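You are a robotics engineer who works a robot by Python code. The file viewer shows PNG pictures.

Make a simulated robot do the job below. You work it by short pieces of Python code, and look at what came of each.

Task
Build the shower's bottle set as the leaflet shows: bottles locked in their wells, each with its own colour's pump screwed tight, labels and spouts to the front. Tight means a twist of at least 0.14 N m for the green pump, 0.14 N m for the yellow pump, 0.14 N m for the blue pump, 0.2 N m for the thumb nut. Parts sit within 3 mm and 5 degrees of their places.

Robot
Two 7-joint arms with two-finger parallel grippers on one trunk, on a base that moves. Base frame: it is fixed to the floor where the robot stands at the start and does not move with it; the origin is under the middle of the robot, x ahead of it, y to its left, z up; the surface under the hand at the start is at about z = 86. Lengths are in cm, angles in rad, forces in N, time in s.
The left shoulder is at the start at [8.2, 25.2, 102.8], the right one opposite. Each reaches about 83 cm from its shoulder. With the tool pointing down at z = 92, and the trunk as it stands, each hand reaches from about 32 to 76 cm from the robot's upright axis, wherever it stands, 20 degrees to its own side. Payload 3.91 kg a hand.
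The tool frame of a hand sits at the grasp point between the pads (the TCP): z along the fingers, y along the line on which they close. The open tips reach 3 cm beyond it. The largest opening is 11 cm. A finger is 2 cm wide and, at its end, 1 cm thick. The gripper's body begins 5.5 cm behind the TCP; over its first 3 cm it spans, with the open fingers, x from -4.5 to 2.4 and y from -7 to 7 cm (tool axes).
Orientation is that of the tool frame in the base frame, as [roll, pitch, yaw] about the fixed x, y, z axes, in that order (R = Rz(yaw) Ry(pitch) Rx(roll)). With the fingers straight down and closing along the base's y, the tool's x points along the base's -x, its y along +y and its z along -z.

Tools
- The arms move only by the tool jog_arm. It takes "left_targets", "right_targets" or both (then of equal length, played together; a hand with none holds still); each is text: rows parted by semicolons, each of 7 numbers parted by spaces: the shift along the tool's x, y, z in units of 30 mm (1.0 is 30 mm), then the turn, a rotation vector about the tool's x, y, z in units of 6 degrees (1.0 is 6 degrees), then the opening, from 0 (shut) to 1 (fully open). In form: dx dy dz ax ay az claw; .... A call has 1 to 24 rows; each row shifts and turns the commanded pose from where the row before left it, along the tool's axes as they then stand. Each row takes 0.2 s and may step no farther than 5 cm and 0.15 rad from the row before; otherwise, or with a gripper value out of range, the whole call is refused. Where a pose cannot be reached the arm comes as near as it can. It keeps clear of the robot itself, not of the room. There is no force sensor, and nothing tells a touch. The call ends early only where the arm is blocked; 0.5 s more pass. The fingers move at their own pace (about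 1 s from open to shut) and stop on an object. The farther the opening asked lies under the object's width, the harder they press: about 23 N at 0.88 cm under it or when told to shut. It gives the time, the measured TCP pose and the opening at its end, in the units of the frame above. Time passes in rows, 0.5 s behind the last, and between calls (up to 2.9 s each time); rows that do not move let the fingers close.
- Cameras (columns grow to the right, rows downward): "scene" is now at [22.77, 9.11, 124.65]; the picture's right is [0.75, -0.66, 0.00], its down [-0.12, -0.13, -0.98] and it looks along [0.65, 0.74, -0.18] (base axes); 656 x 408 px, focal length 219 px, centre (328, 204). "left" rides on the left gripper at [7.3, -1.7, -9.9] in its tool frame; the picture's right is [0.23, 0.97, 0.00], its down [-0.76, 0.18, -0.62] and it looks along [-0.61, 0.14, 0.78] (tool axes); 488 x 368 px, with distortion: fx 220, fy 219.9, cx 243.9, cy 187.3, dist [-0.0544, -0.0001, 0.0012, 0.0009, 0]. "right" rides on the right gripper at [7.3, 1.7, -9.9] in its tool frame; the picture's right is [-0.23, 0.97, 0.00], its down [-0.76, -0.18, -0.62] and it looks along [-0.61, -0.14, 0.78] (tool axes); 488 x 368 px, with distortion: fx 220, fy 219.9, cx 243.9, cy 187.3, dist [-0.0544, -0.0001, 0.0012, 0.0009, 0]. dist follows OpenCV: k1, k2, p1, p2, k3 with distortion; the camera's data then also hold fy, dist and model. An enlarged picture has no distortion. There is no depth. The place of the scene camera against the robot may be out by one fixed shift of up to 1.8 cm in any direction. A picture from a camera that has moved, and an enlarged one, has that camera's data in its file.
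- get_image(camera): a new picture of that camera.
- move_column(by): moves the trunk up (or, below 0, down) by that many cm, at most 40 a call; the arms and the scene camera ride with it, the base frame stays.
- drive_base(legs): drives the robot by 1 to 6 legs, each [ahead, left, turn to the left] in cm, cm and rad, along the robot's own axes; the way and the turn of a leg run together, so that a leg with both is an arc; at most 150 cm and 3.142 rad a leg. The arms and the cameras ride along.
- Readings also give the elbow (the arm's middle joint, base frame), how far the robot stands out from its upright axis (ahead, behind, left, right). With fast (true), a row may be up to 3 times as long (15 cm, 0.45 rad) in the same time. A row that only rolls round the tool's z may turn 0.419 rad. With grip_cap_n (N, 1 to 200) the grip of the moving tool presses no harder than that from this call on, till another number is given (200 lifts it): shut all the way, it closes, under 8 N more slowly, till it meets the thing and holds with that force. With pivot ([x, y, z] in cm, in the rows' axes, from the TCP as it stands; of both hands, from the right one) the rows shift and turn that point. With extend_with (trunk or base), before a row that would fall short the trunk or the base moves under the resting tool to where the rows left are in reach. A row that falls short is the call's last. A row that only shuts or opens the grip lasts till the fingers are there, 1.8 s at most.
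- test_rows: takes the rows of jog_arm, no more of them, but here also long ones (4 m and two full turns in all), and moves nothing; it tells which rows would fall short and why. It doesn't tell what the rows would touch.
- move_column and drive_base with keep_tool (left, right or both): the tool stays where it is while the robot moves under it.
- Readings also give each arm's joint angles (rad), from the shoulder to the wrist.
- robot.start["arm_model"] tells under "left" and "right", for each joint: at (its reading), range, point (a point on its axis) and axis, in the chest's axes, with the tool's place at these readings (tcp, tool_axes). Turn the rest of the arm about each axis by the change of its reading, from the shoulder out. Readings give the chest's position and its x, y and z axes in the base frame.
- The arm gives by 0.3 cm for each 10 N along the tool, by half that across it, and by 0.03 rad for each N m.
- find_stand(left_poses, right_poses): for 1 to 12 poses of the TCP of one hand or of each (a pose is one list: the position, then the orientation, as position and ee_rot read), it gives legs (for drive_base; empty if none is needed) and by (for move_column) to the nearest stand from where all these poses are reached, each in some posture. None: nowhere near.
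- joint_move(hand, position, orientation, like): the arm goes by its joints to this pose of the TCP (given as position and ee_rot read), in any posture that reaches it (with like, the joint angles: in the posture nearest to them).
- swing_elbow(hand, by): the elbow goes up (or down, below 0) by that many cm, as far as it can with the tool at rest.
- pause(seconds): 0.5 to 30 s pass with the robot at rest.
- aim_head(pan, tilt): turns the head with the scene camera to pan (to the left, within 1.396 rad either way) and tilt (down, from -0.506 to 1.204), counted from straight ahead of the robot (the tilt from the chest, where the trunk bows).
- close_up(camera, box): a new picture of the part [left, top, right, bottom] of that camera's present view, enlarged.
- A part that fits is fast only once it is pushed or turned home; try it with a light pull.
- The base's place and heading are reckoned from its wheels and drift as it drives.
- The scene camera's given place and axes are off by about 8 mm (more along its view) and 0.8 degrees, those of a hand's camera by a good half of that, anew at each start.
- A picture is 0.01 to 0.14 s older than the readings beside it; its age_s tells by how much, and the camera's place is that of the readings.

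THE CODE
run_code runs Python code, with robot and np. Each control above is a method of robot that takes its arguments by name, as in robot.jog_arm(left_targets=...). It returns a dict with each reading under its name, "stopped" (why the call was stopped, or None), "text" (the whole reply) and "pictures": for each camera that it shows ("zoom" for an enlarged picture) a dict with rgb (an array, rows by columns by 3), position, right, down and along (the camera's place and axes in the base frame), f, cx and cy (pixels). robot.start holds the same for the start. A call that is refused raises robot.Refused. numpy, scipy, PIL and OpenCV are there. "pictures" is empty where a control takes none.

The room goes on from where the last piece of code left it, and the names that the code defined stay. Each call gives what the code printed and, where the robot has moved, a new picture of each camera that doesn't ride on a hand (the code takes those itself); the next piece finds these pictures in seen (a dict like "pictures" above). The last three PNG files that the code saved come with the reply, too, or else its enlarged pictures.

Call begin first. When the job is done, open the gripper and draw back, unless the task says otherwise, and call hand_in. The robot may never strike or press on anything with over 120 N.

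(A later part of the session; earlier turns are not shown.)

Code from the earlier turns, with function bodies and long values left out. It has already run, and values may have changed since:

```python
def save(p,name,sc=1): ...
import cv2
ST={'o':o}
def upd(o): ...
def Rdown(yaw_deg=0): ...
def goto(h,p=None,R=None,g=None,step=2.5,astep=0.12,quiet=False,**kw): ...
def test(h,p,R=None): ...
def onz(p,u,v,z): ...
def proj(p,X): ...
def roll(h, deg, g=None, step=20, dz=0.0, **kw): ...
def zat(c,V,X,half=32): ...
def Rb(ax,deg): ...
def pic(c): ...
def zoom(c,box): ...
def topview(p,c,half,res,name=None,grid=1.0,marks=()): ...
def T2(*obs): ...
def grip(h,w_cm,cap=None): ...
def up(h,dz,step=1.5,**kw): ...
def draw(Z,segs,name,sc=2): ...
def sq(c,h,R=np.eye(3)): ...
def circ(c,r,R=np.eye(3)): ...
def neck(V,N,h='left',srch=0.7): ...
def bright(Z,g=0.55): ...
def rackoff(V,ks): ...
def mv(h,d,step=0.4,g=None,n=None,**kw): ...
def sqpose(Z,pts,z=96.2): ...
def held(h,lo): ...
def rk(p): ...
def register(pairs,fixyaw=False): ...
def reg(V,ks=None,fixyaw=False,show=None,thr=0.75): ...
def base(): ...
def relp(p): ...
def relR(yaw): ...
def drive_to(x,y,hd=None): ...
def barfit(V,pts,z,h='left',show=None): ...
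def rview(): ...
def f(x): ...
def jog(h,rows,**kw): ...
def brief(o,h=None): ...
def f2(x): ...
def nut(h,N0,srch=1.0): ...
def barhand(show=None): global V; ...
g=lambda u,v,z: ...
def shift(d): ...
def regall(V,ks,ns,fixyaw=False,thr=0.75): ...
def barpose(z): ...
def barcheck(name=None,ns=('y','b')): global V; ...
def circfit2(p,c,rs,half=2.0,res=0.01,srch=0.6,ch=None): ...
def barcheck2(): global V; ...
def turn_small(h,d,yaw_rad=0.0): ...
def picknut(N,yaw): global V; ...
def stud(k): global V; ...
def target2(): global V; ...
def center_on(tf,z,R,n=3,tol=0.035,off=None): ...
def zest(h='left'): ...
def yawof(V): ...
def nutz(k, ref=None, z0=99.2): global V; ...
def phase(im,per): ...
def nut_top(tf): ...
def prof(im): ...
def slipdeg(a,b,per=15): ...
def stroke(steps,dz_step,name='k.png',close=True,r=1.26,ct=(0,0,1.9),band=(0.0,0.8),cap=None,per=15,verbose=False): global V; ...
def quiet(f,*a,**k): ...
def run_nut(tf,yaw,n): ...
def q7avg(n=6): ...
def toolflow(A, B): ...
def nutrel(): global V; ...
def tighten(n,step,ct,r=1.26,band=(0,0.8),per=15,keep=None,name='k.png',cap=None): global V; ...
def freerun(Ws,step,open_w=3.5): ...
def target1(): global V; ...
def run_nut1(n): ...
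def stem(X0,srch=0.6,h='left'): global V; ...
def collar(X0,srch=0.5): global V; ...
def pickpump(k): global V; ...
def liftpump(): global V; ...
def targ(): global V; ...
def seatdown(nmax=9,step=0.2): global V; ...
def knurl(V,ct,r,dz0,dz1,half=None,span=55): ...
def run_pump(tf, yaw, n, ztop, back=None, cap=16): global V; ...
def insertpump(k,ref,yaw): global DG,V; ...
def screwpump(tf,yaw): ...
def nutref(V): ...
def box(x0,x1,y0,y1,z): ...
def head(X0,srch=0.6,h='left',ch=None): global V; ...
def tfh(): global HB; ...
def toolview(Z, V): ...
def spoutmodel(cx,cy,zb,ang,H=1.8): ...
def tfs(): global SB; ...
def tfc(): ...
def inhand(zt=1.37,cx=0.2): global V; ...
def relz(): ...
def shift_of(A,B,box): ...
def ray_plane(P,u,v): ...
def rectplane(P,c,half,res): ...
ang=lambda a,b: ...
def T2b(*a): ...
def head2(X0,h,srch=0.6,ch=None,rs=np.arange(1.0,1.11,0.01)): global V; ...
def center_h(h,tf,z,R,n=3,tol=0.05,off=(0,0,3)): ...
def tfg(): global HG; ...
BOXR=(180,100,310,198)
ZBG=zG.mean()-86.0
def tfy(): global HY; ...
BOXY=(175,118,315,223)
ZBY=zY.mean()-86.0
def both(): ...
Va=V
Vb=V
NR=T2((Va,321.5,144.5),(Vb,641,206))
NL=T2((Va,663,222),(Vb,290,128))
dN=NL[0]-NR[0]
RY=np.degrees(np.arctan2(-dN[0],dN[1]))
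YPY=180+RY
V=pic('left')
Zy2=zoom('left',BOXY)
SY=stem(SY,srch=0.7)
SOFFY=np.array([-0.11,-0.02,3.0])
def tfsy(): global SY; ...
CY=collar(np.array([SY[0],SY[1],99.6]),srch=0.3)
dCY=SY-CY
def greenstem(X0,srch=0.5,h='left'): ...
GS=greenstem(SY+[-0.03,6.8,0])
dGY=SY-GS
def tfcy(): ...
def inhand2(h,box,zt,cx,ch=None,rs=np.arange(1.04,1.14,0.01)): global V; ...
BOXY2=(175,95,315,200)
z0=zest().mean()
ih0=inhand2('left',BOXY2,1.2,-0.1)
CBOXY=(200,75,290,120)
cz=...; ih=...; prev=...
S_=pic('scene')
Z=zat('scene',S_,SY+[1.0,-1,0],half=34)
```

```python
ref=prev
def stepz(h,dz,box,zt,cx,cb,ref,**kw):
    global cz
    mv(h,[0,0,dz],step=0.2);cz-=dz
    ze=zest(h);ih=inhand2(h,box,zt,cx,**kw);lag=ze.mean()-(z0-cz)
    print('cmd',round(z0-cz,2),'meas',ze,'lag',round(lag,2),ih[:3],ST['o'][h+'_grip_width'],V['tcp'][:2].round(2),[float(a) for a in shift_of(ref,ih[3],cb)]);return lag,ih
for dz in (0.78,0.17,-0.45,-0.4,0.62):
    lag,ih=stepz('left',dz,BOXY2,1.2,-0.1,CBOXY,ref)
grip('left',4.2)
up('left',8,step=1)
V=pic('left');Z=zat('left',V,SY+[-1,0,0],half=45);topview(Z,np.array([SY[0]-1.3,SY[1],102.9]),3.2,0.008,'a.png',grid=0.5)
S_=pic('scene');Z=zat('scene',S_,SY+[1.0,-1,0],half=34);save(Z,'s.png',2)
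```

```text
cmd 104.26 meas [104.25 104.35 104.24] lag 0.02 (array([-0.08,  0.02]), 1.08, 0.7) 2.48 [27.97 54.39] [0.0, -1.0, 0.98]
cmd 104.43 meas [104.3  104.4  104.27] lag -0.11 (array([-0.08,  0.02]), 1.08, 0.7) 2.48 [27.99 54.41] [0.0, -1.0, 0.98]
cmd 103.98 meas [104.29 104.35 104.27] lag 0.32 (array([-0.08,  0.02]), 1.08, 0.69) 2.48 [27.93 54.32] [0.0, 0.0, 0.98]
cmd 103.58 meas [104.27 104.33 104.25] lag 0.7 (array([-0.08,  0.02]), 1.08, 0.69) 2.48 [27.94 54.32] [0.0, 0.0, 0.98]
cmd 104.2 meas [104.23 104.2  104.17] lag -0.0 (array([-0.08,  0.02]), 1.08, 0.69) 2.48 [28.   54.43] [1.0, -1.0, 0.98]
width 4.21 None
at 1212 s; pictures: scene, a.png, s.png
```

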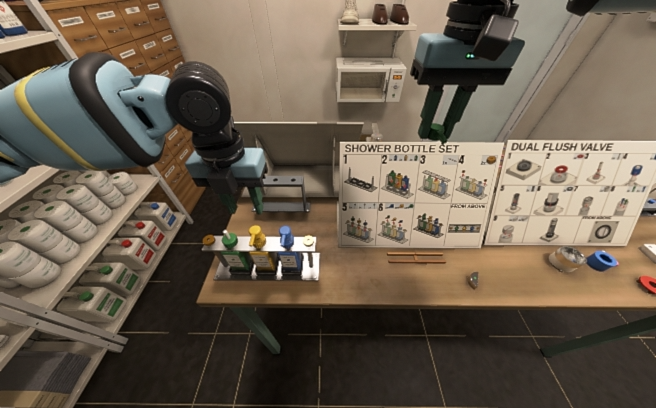

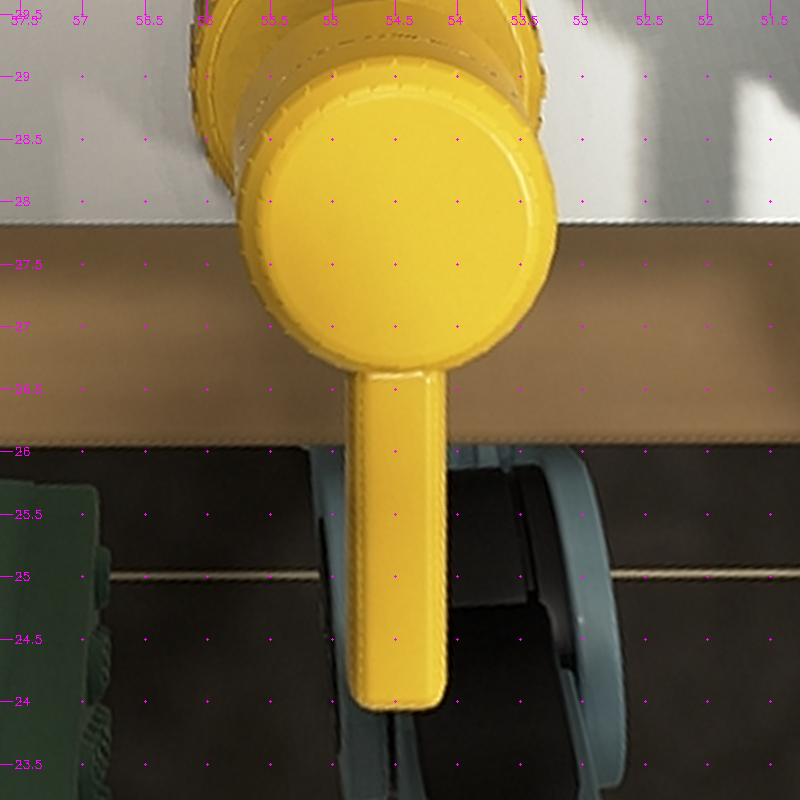

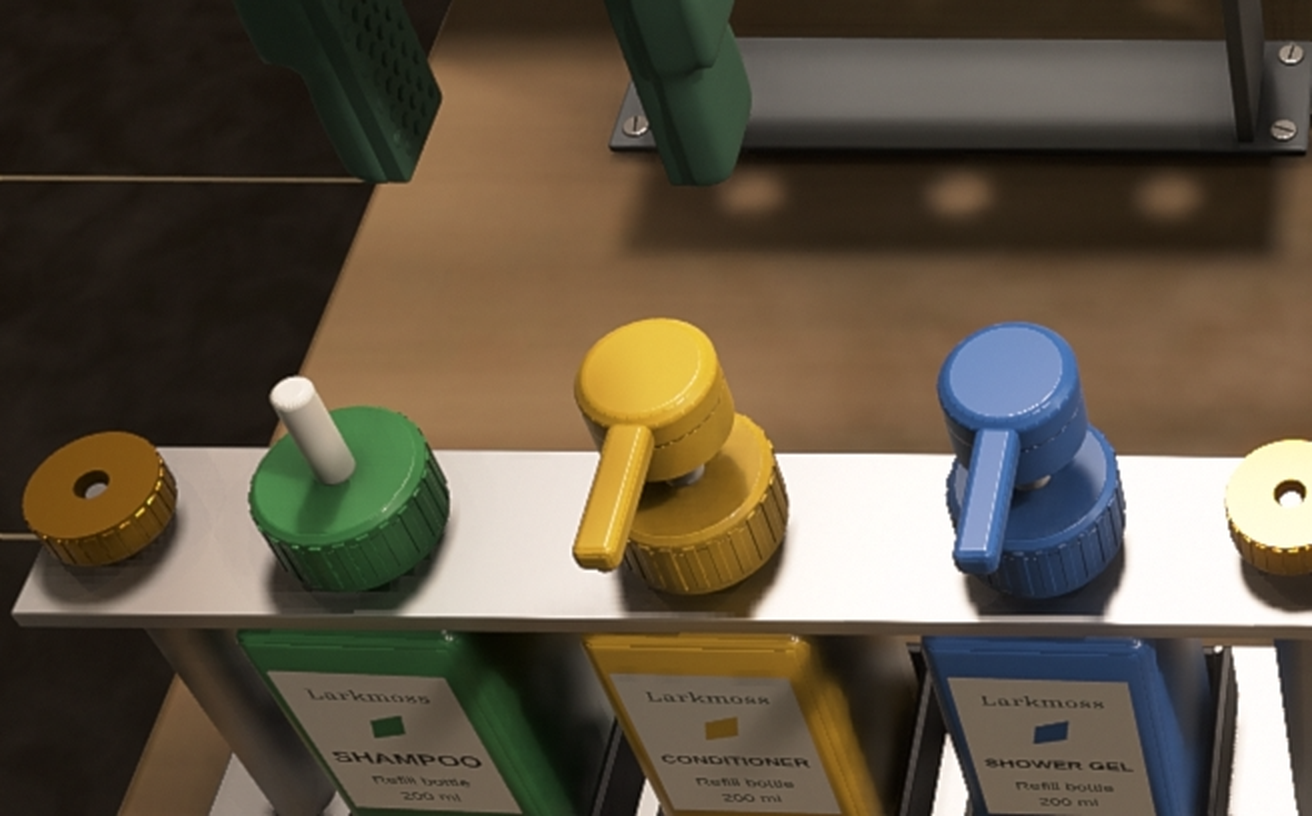

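```python
up('left',10,step=2)
o=roll('left',-180)
goto('left',relp([44,20,127]),relR(0),step=2.5);held('right',2.2)
drive_to(-12.5,75,0);held('right',2.2)
goto('right',[27.8,61.3,118],Rdown(0),step=1.5);held('right',2.2)
V=pic('right');save(V,'r.png',2);Vr=V
Zg3=zoom('right',BOXR);draw(toolview(Zg3,V),spoutmodel(-0.07,0.06,-ZBG,0),'b.png')
```

```text
left [31.43, 56.77, 127.05] [-3.136, -0.001, -3.138] w 4.21 q [2.253, 0.66, -1.738, 1.635, 2.019, -1.719, 0.972]
base [-1.267e+01  7.507e+01  8.000e-03] w 4.21 2.48
right [27.79, 61.26, 117.86] [-3.139, -0.002, -3.141] w 2.48 q [2.255, 0.581, -1.932, 1.871, 2.002, -1.414, 1.178]
at 1222 s; pictures: scene, r.png, b.png
```

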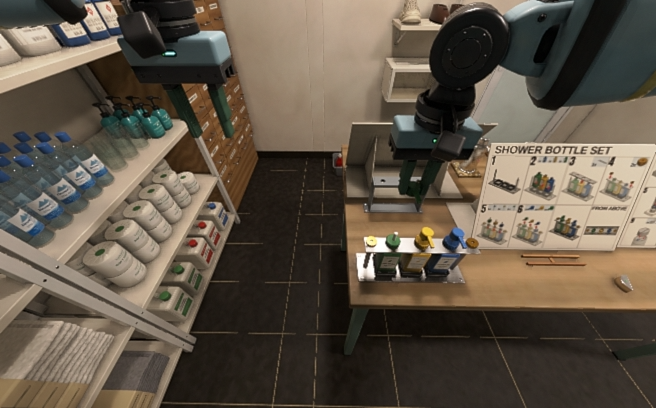

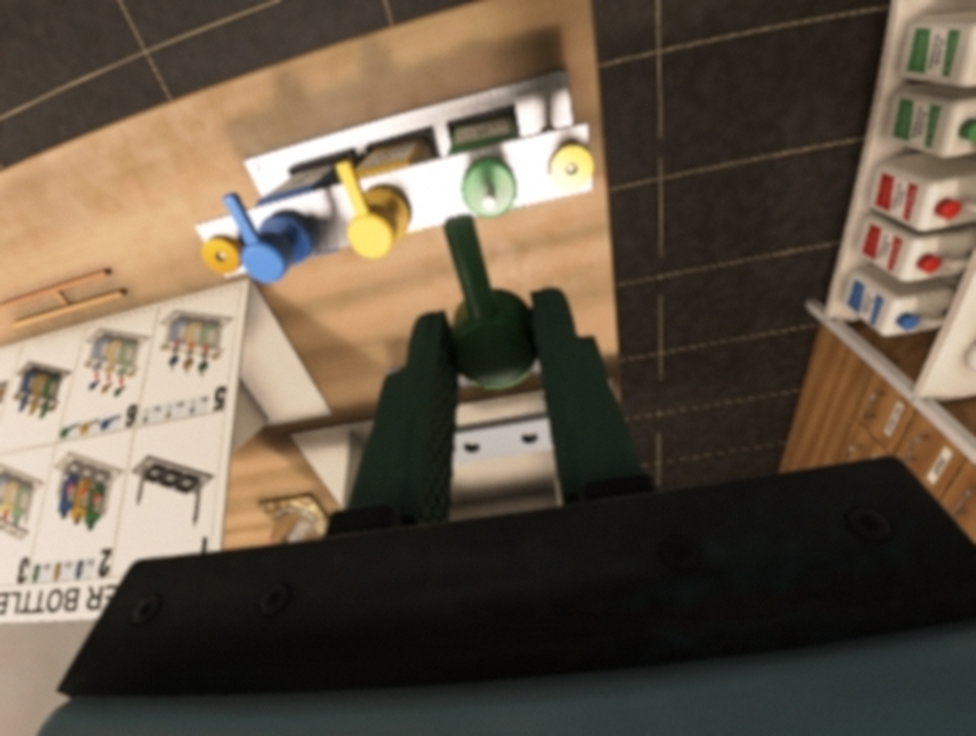

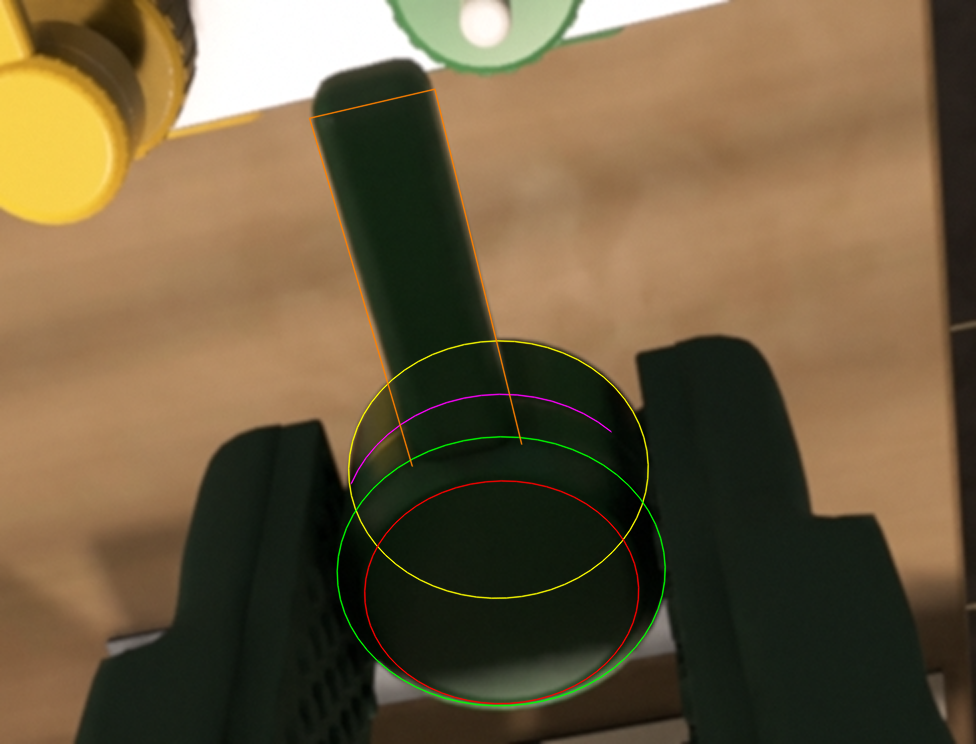

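```python
NLr=onz(Vr,571/2,167/2,99);NRr=onz(Vr,221/2,256/2,99);dN=NLr-NRr;RY=np.degrees(np.arctan2(-dN[0],dN[1]));print(NLr,NRr,'rack yaw',RY)
SG=onz(Vr,489/2,202/2,102.1);print(SG)
SOFFG=np.array([-0.07,-0.06,ZBG]);print(SOFFG)
goto('right',[SG[0]-0.07,SG[1]+0.06,112],Rdown(RY),step=1.2);held('right',2.2)
def tfsg():
    global SG
    SG=stem(SG,srch=0.5,h='right');return SG
center_h('right',tfsg,112,Rdown(RY),n=2,tol=0.06,off=SOFFG)
def nutL(X0,h='right'):
    Z=zat(h,V,X0,half=32);X,r,sc,im=circfit2(Z,X0,np.arange(0.32,0.37,0.01),half=1.5,srch=0.5);print('nutL',X.round(2),round(r,2),round(sc,2));return X
def collarh(X0,h='right',srch=0.35):
    Z=zat(h,V,X0,half=45);X,r,sc,im=circfit2(Z,X0,np.arange(1.42,1.54,0.01),half=2.3,srch=srch);print('collar',X.round(2),round(r,2),round(sc,2));return X
NLg=nutL(NLr);CG=collarh(np.array([SG[0],SG[1],99.6]));dNG=SG-NLg;dCG=SG-CG;print(dNG,dCG)
Z=zat('right',V,SG+[0,1.5,0],half=45);draw(Z,[(circ(SG,0.38),(255,0,0)),(circ([SG[0],SG[1],99.6],1.47),(0,0,255)),(circ([SG[0],SG[1],99.6],0.39),(0,0,255)),(circ(NLg,0.34),(255,0,0))],'a.png')
```

```text
[27.6183097  66.20200211 99.        ] [27.7837364  42.49204713 99.        ] rack yaw 0.3997518438153256
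[ 27.67449276  61.16182082 102.1       ]
[-0.07       -0.06        3.06333333]
right [27.53, 61.36, 111.97] [-3.141, 0.0, -3.141] w 2.48 q [2.171, 0.581, -1.997, 1.925, 1.897, -1.306, 1.225]
stem [ 27.86  61.11 102.1 ] 0.39 0.65 in tool [-0.29 -0.12 10.  ] tcp [ 27.58  61.23 112.1 ]
  err [ 0.215 -0.063] tcp z 112.1 tilt [-0.0008  0.001  -0.0083]
stem [ 27.76  61.13 102.1 ] 0.4 0.61 in tool [ 0.01 -0.05  9.81] tcp [ 27.76  61.19 111.91]
  err [-0.073  0.002] tcp z 111.91 tilt [-0.0014 -0.0018  0.001 ]
stem [ 27.72  61.12 102.1 ] 0.37 0.58 in tool [ 0.04 -0.11  9.83] tcp [ 27.76  61.25 111.93]
  err [-0.109 -0.065] tcp z 111.93 tilt [-0.0014  0.0004  0.0011]
nutL [27.65 66.3  99.  ] 0.33 0.97
collar [27.65 61.27 99.6 ] 1.48 0.69
[ 0.06618306 -5.18018129  3.1       ] [ 0.065 -0.155  2.5  ]
at 1225 s; pictures: scene, a.png
```

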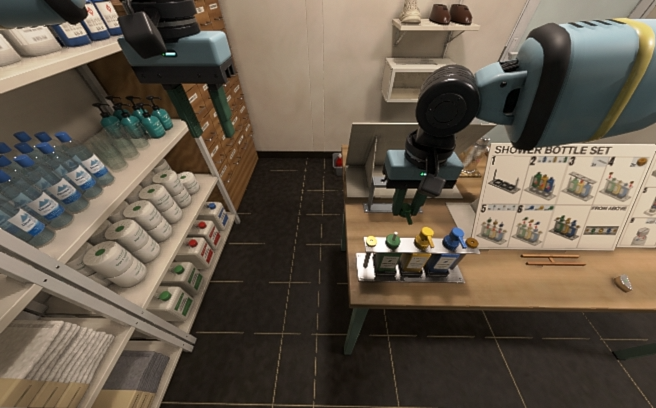

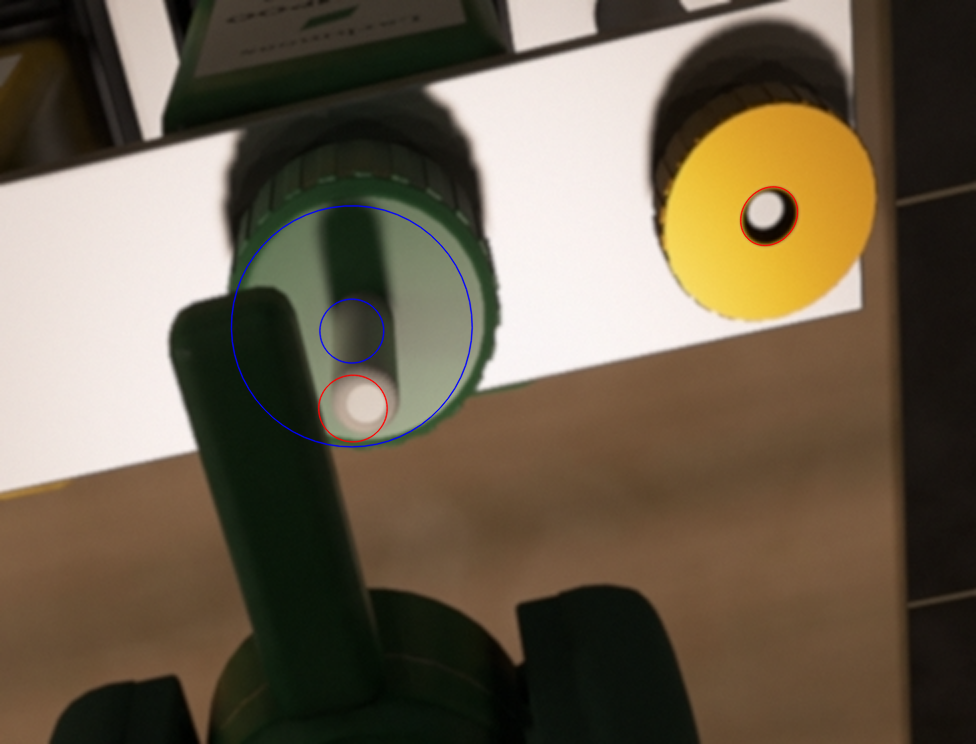

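```python
tip=onz(Z,366/2,404/2,102.28);print('tip',tip)
Xt,r,sc,im=circfit2(Z,tip,np.arange(0.2,0.26,0.01),half=1.0,srch=0.15);print(Xt,r,sc)
SG=np.array([(Xt[0]+CG[0])/2,(Xt[1]+CG[1])/2,102.1]);dNG=SG-NLg;print(SG,dNG)
def tfng():
    global V,NLg
    V=pic('right');NLg=nutL(NLg);return NLg+dNG
goto('right',[SG[0]-0.07,SG[1]+0.06,108],Rdown(RY),step=0.8,quiet=True)
center_h('right',tfng,106.2,Rdown(RY),n=2,tol=0.06,off=SOFFG);print(zest('right'))
SG=NLg+dNG
Z=zat('right',V,SG+[0,1.5,0],half=60);draw(Z,[(circ([SG[0],SG[1],99.6],1.47),(0,0,255)),(circ([SG[0],SG[1],99.6],0.39),(0,0,255)),(circ(NLg,0.34),(255,0,0))],'a.png')
S_=pic('scene');Z=zat('scene',S_,SG+[1.0,-1,0],half=34);save(Z,'s.png',2)
```

```text
tip [ 27.64064907  61.29068485 102.28      ]
[ 27.62564907  61.28568485 102.28      ] 0.22000000000000003 0.5299086755598369
[ 27.64007091  61.27875283 102.1       ] [-0.01323878 -5.01824928  3.1       ]
nutL [27.68 66.28 99.  ] 0.34 0.88
  err [ 0.126 -0.124] tcp z 108.07 tilt [0.008  0.0012 0.0018]
nutL [27.69 66.15 99.  ] 0.34 0.86
  err [0.044 0.146] tcp z 106.1 tilt [-0.0016  0.0013  0.0004]
nutL [27.63 66.21 99.  ] 0.33 0.86
  err [-0.111 -0.099] tcp z 106.18 tilt [-0.0007  0.0013  0.0001]
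[106.21 106.18 106.2 ]
at 1227 s; pictures: scene, a.png, s.png
```

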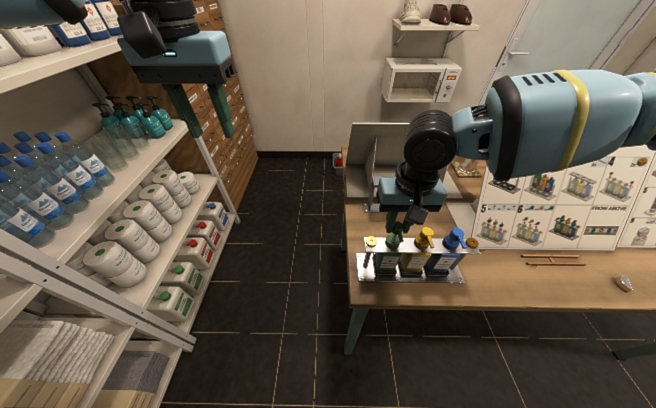

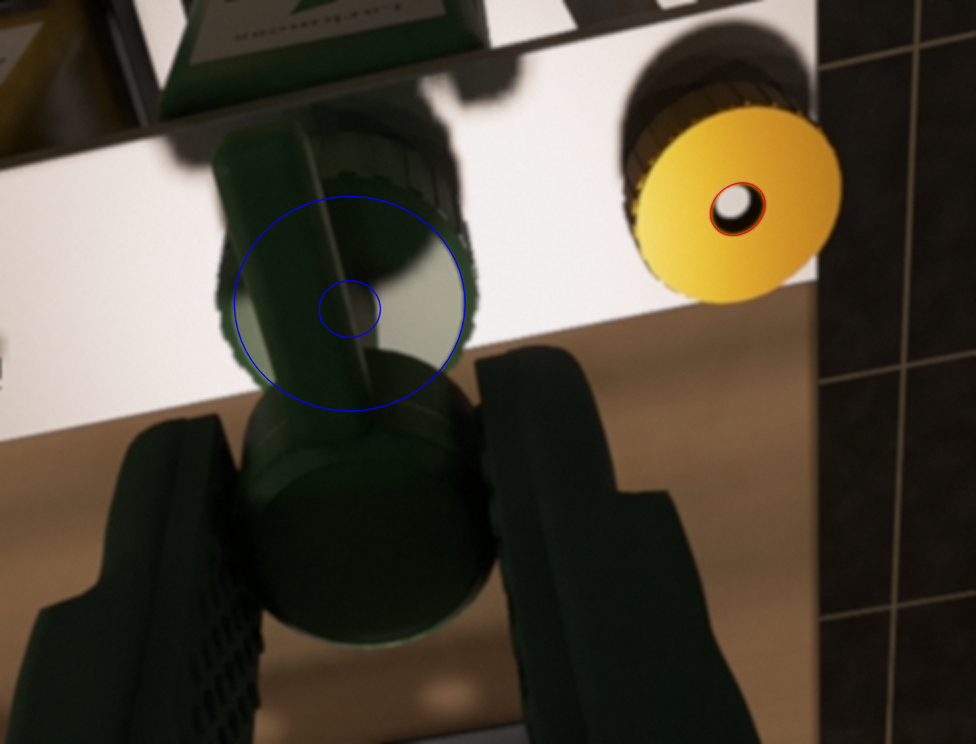

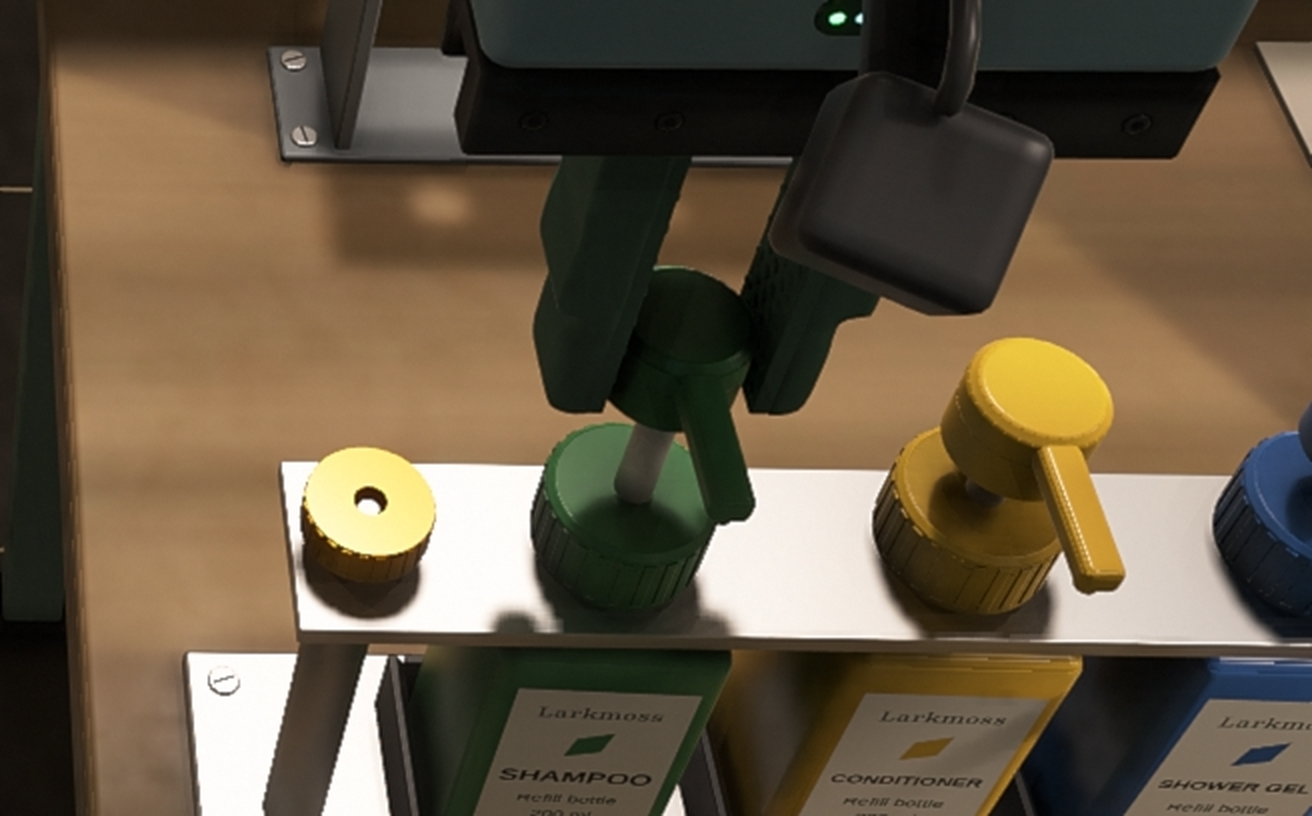

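```python
mv('right',[-0.1,-0.11,-0.45],step=0.2)
e=center_h('right',tfng,105.7,Rdown(RY),n=0,off=SOFFG)
assert np.linalg.norm(e[:2])<0.13
BOXR2=(180,105,320,210)
KW=dict(ch=0,rs=np.arange(1.27,1.34,0.01))
z0=zest('right').mean();ih0=inhand2('right',BOXR2,ZBG-1.55,-0.1,**KW);print('start',z0,ih0[:3]);cz=0;prev=ih0[3]
HBOX=(200,250,300,340)   # head and finger edges in the hand: slip gauge
for i,dz in enumerate((0.4,0.4,0.3,0.3,0.3,0.25,0.25)):
    mv('right',[e[0]*0.7 if i==0 else 0,e[1]*0.7 if i==0 else 0,-dz],step=0.2);cz+=dz
    ze=zest('right');ih=inhand2('right',BOXR2,ZBG-1.55,-0.1,**KW);lag=ze.mean()-(z0-cz)
    sl=shift_of(ih0[3],ih[3],HBOX)
    print('cmd',round(z0-cz,2),'meas',ze,'lag',round(lag,2),ih[:3],ST['o']['right_grip_width'],V['tcp'][:2].round(2),[float(a) for a in sl]);prev=ih[3]
    if lag>0.68: break
save(bright(ih[3]) if False else ih[3],'a.png',2)
S_=pic('scene');Z=zat('scene',S_,SG+[1.0,-1,0],half=34);save(Z,'s.png',2)
```

```text
nutL [27.7  66.19 99.  ] 0.34 0.85
  err [ 0.029 -0.039] tcp z 105.8 tilt [-0.0021  0.0017  0.0004]
start 105.84333333333335 (array([-0.06,  0.06]), 1.3, 0.55)
cmd 105.44 meas [105.46 105.47 105.41] lag 0.0 (array([-0.05,  0.06]), 1.29, 0.54) 2.48 [27.72 61.28] [0.0, 0.0, 0.99]
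cmd 105.04 meas [105.08 105.16 105.09] lag 0.07 (array([-0.06,  0.06]), 1.3, 0.56) 2.48 [27.83 61.23] [1.0, 0.0, 0.98]
cmd 104.74 meas [104.91 105.02 104.93] lag 0.21 (array([-0.06,  0.04]), 1.3, 0.55) 2.48 [27.49 61.14] [0.0, 1.0, 0.98]
cmd 104.44 meas [104.8  104.82 104.83] lag 0.37 (array([-0.05,  0.06]), 1.29, 0.55) 2.48 [27.68 61.37] [0.0, 1.0, 0.97]
cmd 104.14 meas [104.42 104.6  104.45] lag 0.35 (array([-0.06,  0.06]), 1.3, 0.57) 2.48 [27.77 61.33] [0.0, 1.0, 0.97]
cmd 103.89 meas [104.31 104.38 104.37] lag 0.46 (array([-0.06,  0.04]), 1.3, 0.56) 2.48 [27.63 61.35] [0.0, 1.0, 0.97]
cmd 103.64 meas [104.28 104.35 104.32] lag 0.67 (array([-0.06,  0.06]), 1.3, 0.55) 2.48 [27.64 61.34] [0.0, 1.0, 0.97]
at 1233 s; pictures: scene, a.png, s.png
```

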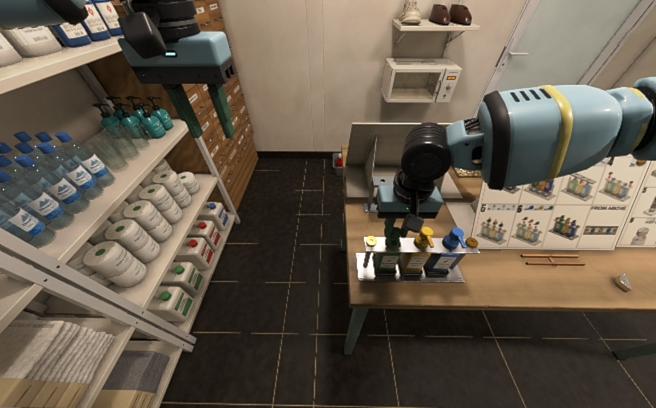

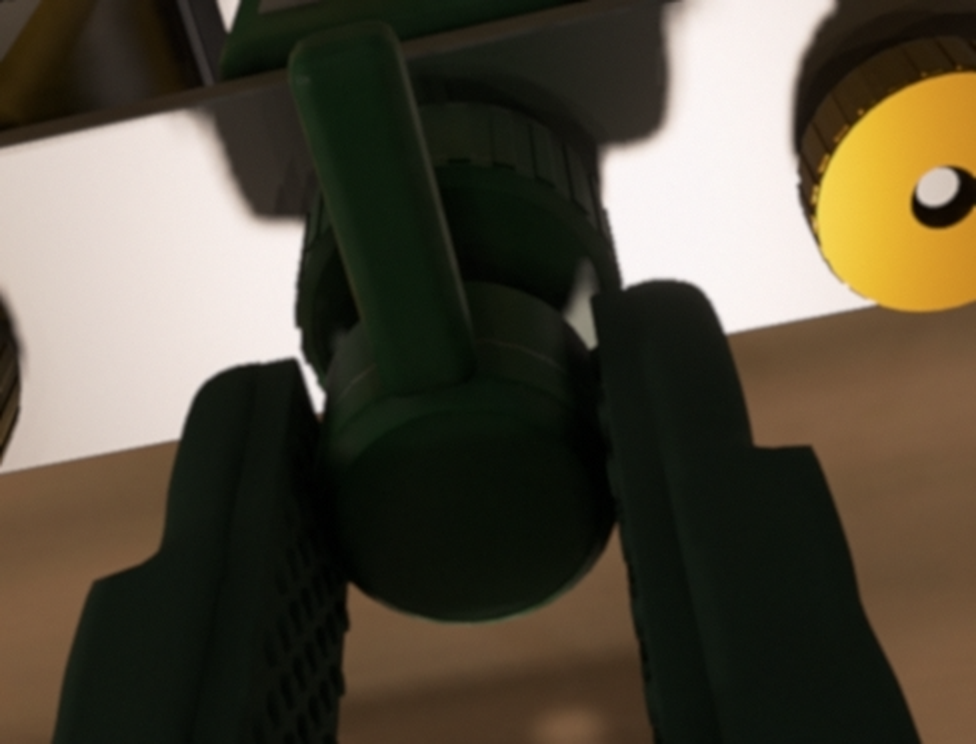

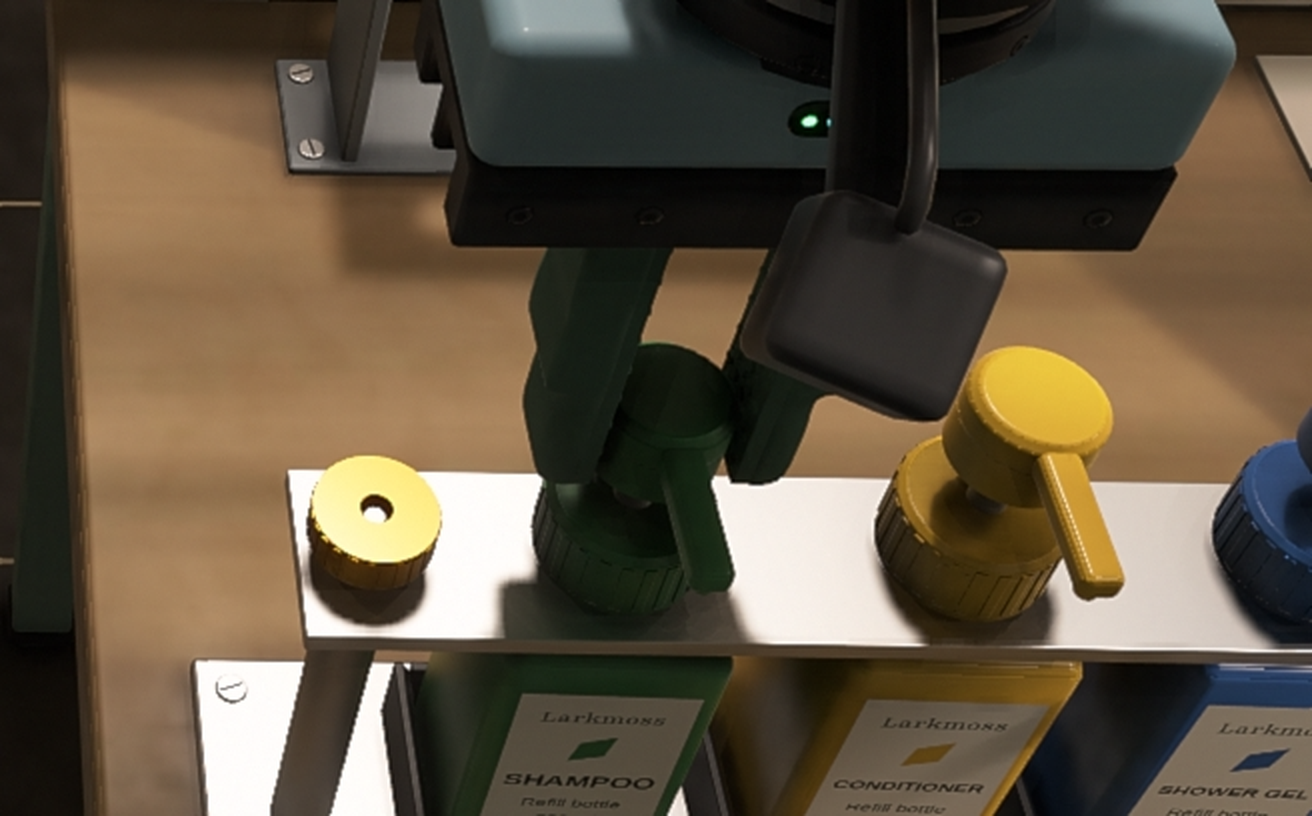

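```python
ref=prev
NBOX=(440,70,485,125)
for dz in (-0.12,0.8,0.17,-0.45,-0.42,0.64):
    lag,ih=stepz('right',dz,BOXR2,ZBG-1.55,-0.1,NBOX,ref,**KW)
grip('right',4.2)
up('right',8,step=1)
V=pic('right');Z=zat('right',V,SG+[-1,0,0],half=45);topview(Z,np.array([SG[0]-1.3,SG[1],102.9]),3.2,0.008,'a.png',grid=0.5)
goto('right',relp([42,-22,126]),relR(0),step=2.5)
S_=pic('scene');Z=zat('scene',S_,SG+[1.0,-7,-4],half=48);save(Z,'s.png',2)
```

```text
cmd 103.52 meas [104.27 104.35 104.3 ] lag 0.78 (array([-0.06,  0.06]), 1.29, 0.55) 2.48 [27.64 61.35] [0.0, 0.0, 1.0]
cmd 104.32 meas [104.3  104.36 104.18] lag -0.04 (array([-0.06,  0.04]), 1.3, 0.54) 2.48 [27.65 61.34] [0.0, 0.0, 1.0]
cmd 104.49 meas [104.31 104.37 104.21] lag -0.2 (array([-0.06,  0.06]), 1.3, 0.55) 2.48 [27.64 61.33] [0.0, 0.0, 1.0]
cmd 104.04 meas [104.29 104.35 104.31] lag 0.27 (array([-0.06,  0.04]), 1.3, 0.55) 2.48 [27.63 61.33] [0.0, 0.0, 0.99]
cmd 103.62 meas [104.28 104.35 104.26] lag 0.67 (array([-0.06,  0.04]), 1.3, 0.54) 2.48 [27.62 61.34] [0.0, 0.0, 1.0]
cmd 104.26 meas [104.29 104.35 104.18] lag 0.01 (array([-0.05,  0.04]), 1.29, 0.57) 2.48 [27.62 61.3 ] [2.0, 1.0, 1.0]
width 4.19 None
right [29.43, 53.51, 125.9] [3.139, 0.001, -3.133] w 4.19 q [2.367, 0.728, -1.897, 1.742, 2.072, -1.628, 0.948]
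at 1241 s; pictures: scene, a.png, s.png
```

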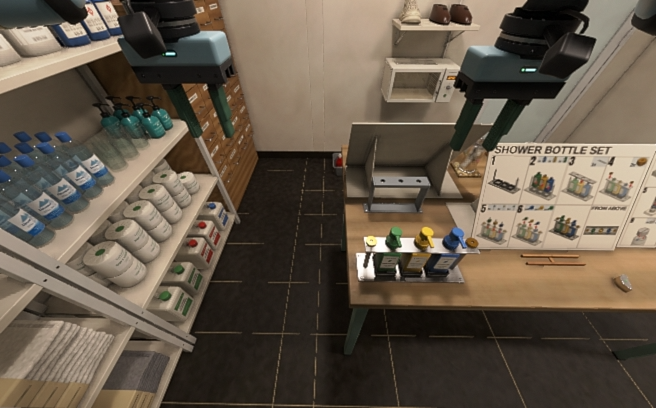

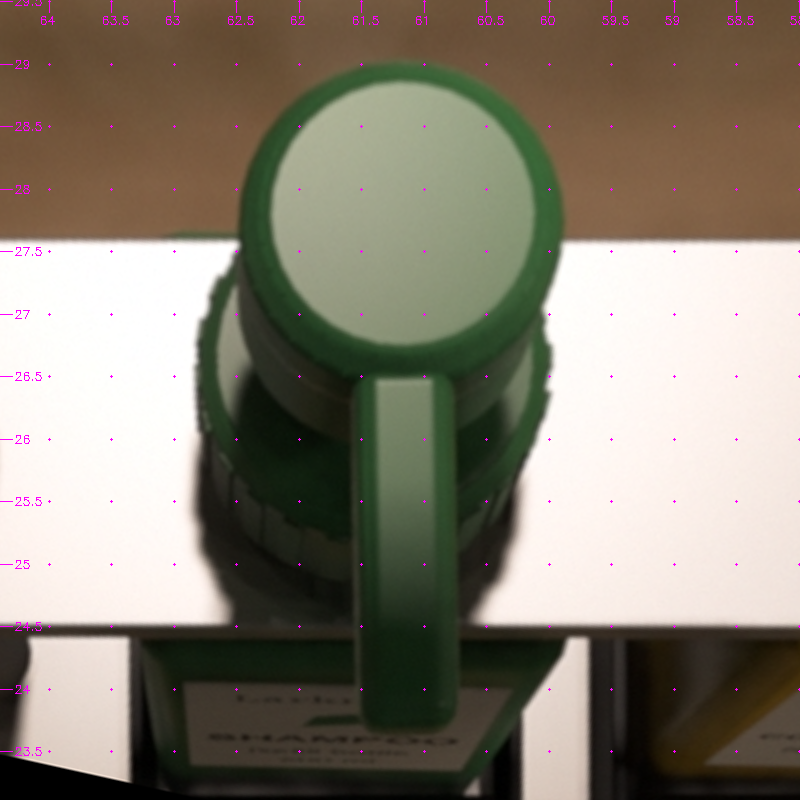

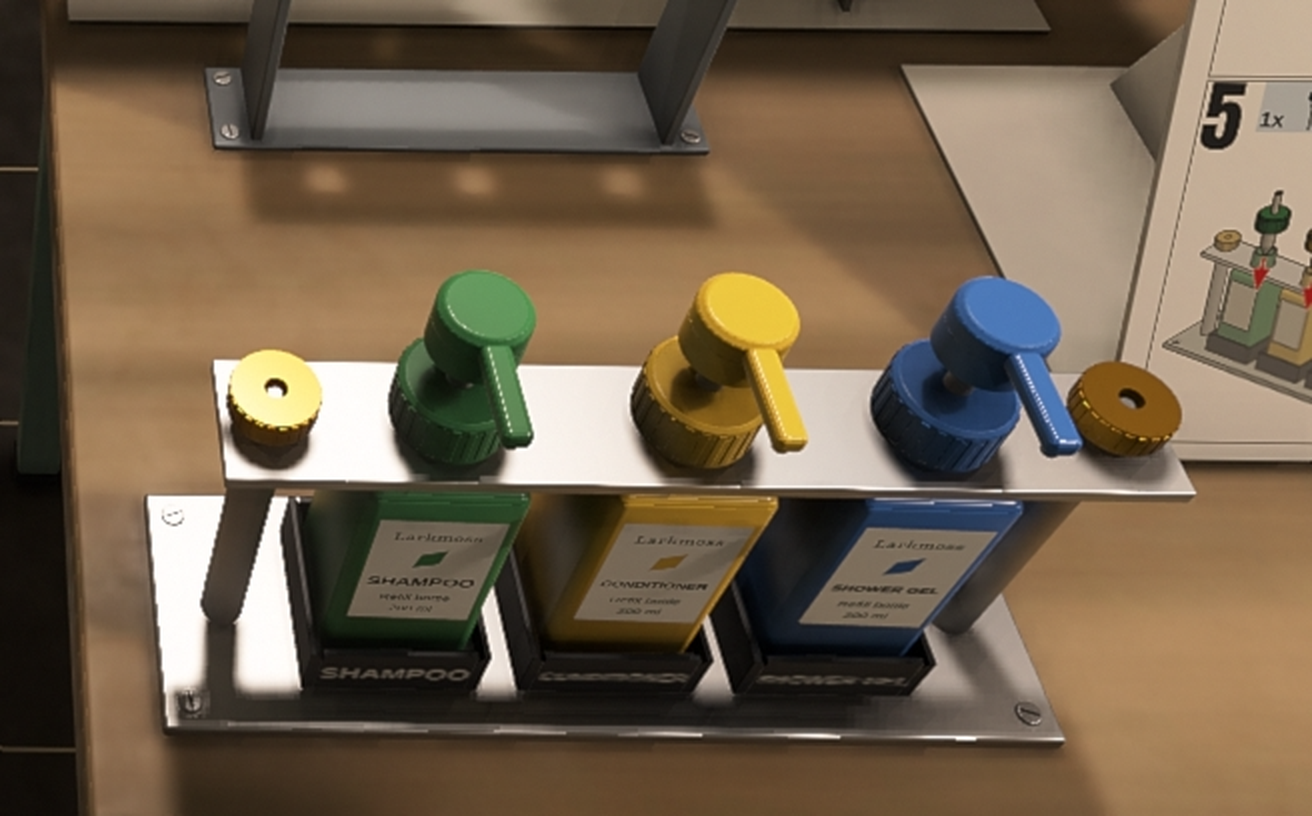

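```python
drive_to(-26,50,0)
Rl=Rb('y',-45)@Rdown(0)
test('left',[10,55,104],Rl)
goto('left',[12,58,116],Rb('y',-25)@Rdown(0),g=1.0,step=2.5)
goto('left',[10,55,104],Rl,step=2)
V=pic('left');save(V,'l.png',2)
Z=zat('left',V,np.array([27.7,54.4,98]),half=80);Z['rgb']=Z['rgb'][::-1,::-1].copy();save(Z,'a.png',2)
```

```text
base [-2.586e+01  4.886e+01  1.000e-03] w 4.21 4.19
every row is in reach
left [12.23, 57.91, 115.99] [3.14, 0.439, -3.139] w 10.95 q [2.185, 0.524, -1.833, 2.197, 1.471, -1.356, 1.682]
left [9.95, 55.1, 104.16] [3.141, 0.79, 3.139] w 10.95 q [1.965, 0.253, -2.11, 2.356, 0.747, -1.52, 2.269]
at 1249 s; pictures: scene, l.png, a.png
```

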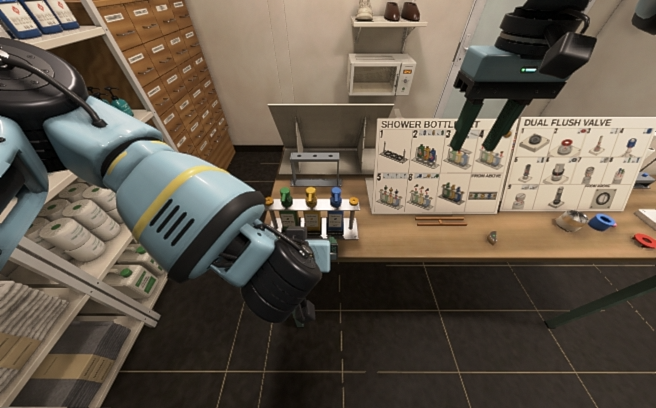

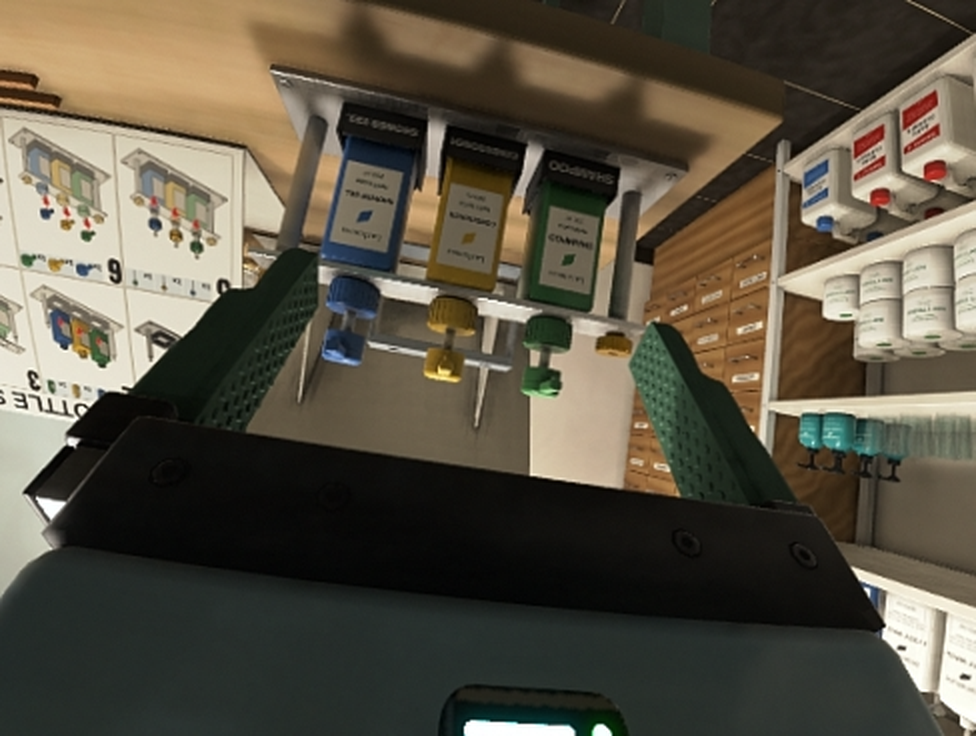

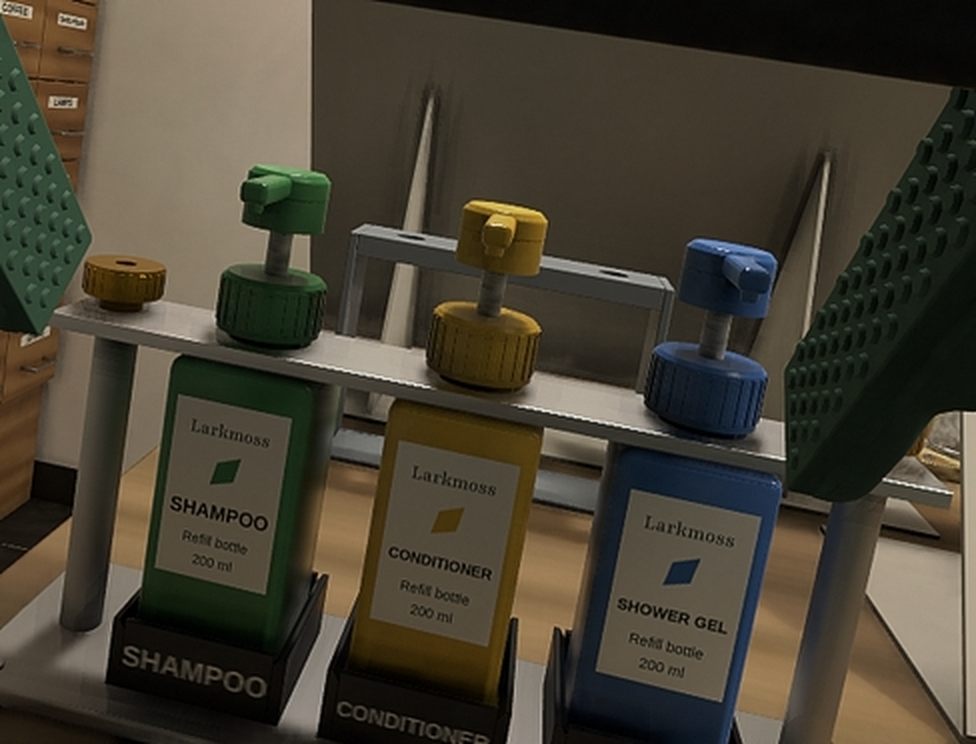

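```python
def elev(P,c,hw,hh,res):
    gy=np.arange(-hw,hw,res);gz=np.arange(hh,-hh,-res);Y_,Z_=np.meshgrid(-gy,gz);Xs=np.stack([0*Y_+c[0],Y_+c[1],Z_+c[2]],-1)
    uv=proj(P,Xs.reshape(-1,3)).reshape(*Y_.shape,2).astype(np.float32);im=cv2.remap(P['rgb'],uv[...,0],uv[...,1],cv2.INTER_CUBIC)
    im=(255*(im/255.)**0.7).astype(np.uint8)
    for z in np.arange(np.ceil(c[2]-hh),c[2]+hh):
        i=int(round((hh-(z-c[2]))/res));im[i:i+1,::12]=(255,0,255);cv2.putText(im,'%g'%z,(2,i-2),0,0.4,(255,0,255),1)
    return im
goto('left',[10,57.5,103],Rl,step=1.5)
V=pic('left');Z=zat('left',V,np.array([27.7,60,99.5]),half=52);E1=elev(Z,[27.7,60,100],8.5,4,0.015)
goto('left',[10,49,103],Rl,step=1.5)
V=pic('left');Z=zat('left',V,np.array([27.7,48.5,99.5]),half=52);E2=elev(Z,[27.7,48.5,100],8.5,4,0.015)
save(np.vstack([E1,E2]),'a.png')
goto('left',[12,60,116],Rb('y',-25)@Rdown(0),step=2.5)
goto('left',relp([40,24,124]),relR(0),step=2.5)
goto('right',relp([40,-24,126]),relR(0),g=1.0,step=2.5)
o=upd(robot.pause(seconds=3))
S_=pic('scene');Z=zat('scene',S_,np.array([28.5,54,95]),half=42);save(Z,'s.png',2);save(S_,'s0.png',2)
```

```text
left [10.14, 57.56, 102.98] [3.14, 0.786, 3.136] w 10.95 q [1.951, 0.328, -2.168, 2.393, 0.668, -1.501, 2.258]
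left [10.13, 48.89, 103.16] [3.139, 0.786, -3.138] w 10.95 q [1.902, 0.073, -2.051, 2.185, 0.817, -1.546, 2.274]
left [11.69, 59.94, 116.05] [-3.139, 0.434, 3.138] w 10.95 q [2.197, 0.599, -1.826, 2.246, 1.471, -1.365, 1.653]
left [14.63, 72.82, 124.16] [3.141, -0.001, -3.137] w 10.95 q [2.257, 0.84, -1.761, 1.84, 1.984, -1.695, 0.997]
right [14.33, 24.86, 125.95] [3.141, 0.002, -3.138] w 10.99 q [2.395, 0.806, -1.89, 1.817, 2.068, -1.653, 0.946]
at 1259 s; pictures: scene, a.png, s.png, s0.png
```

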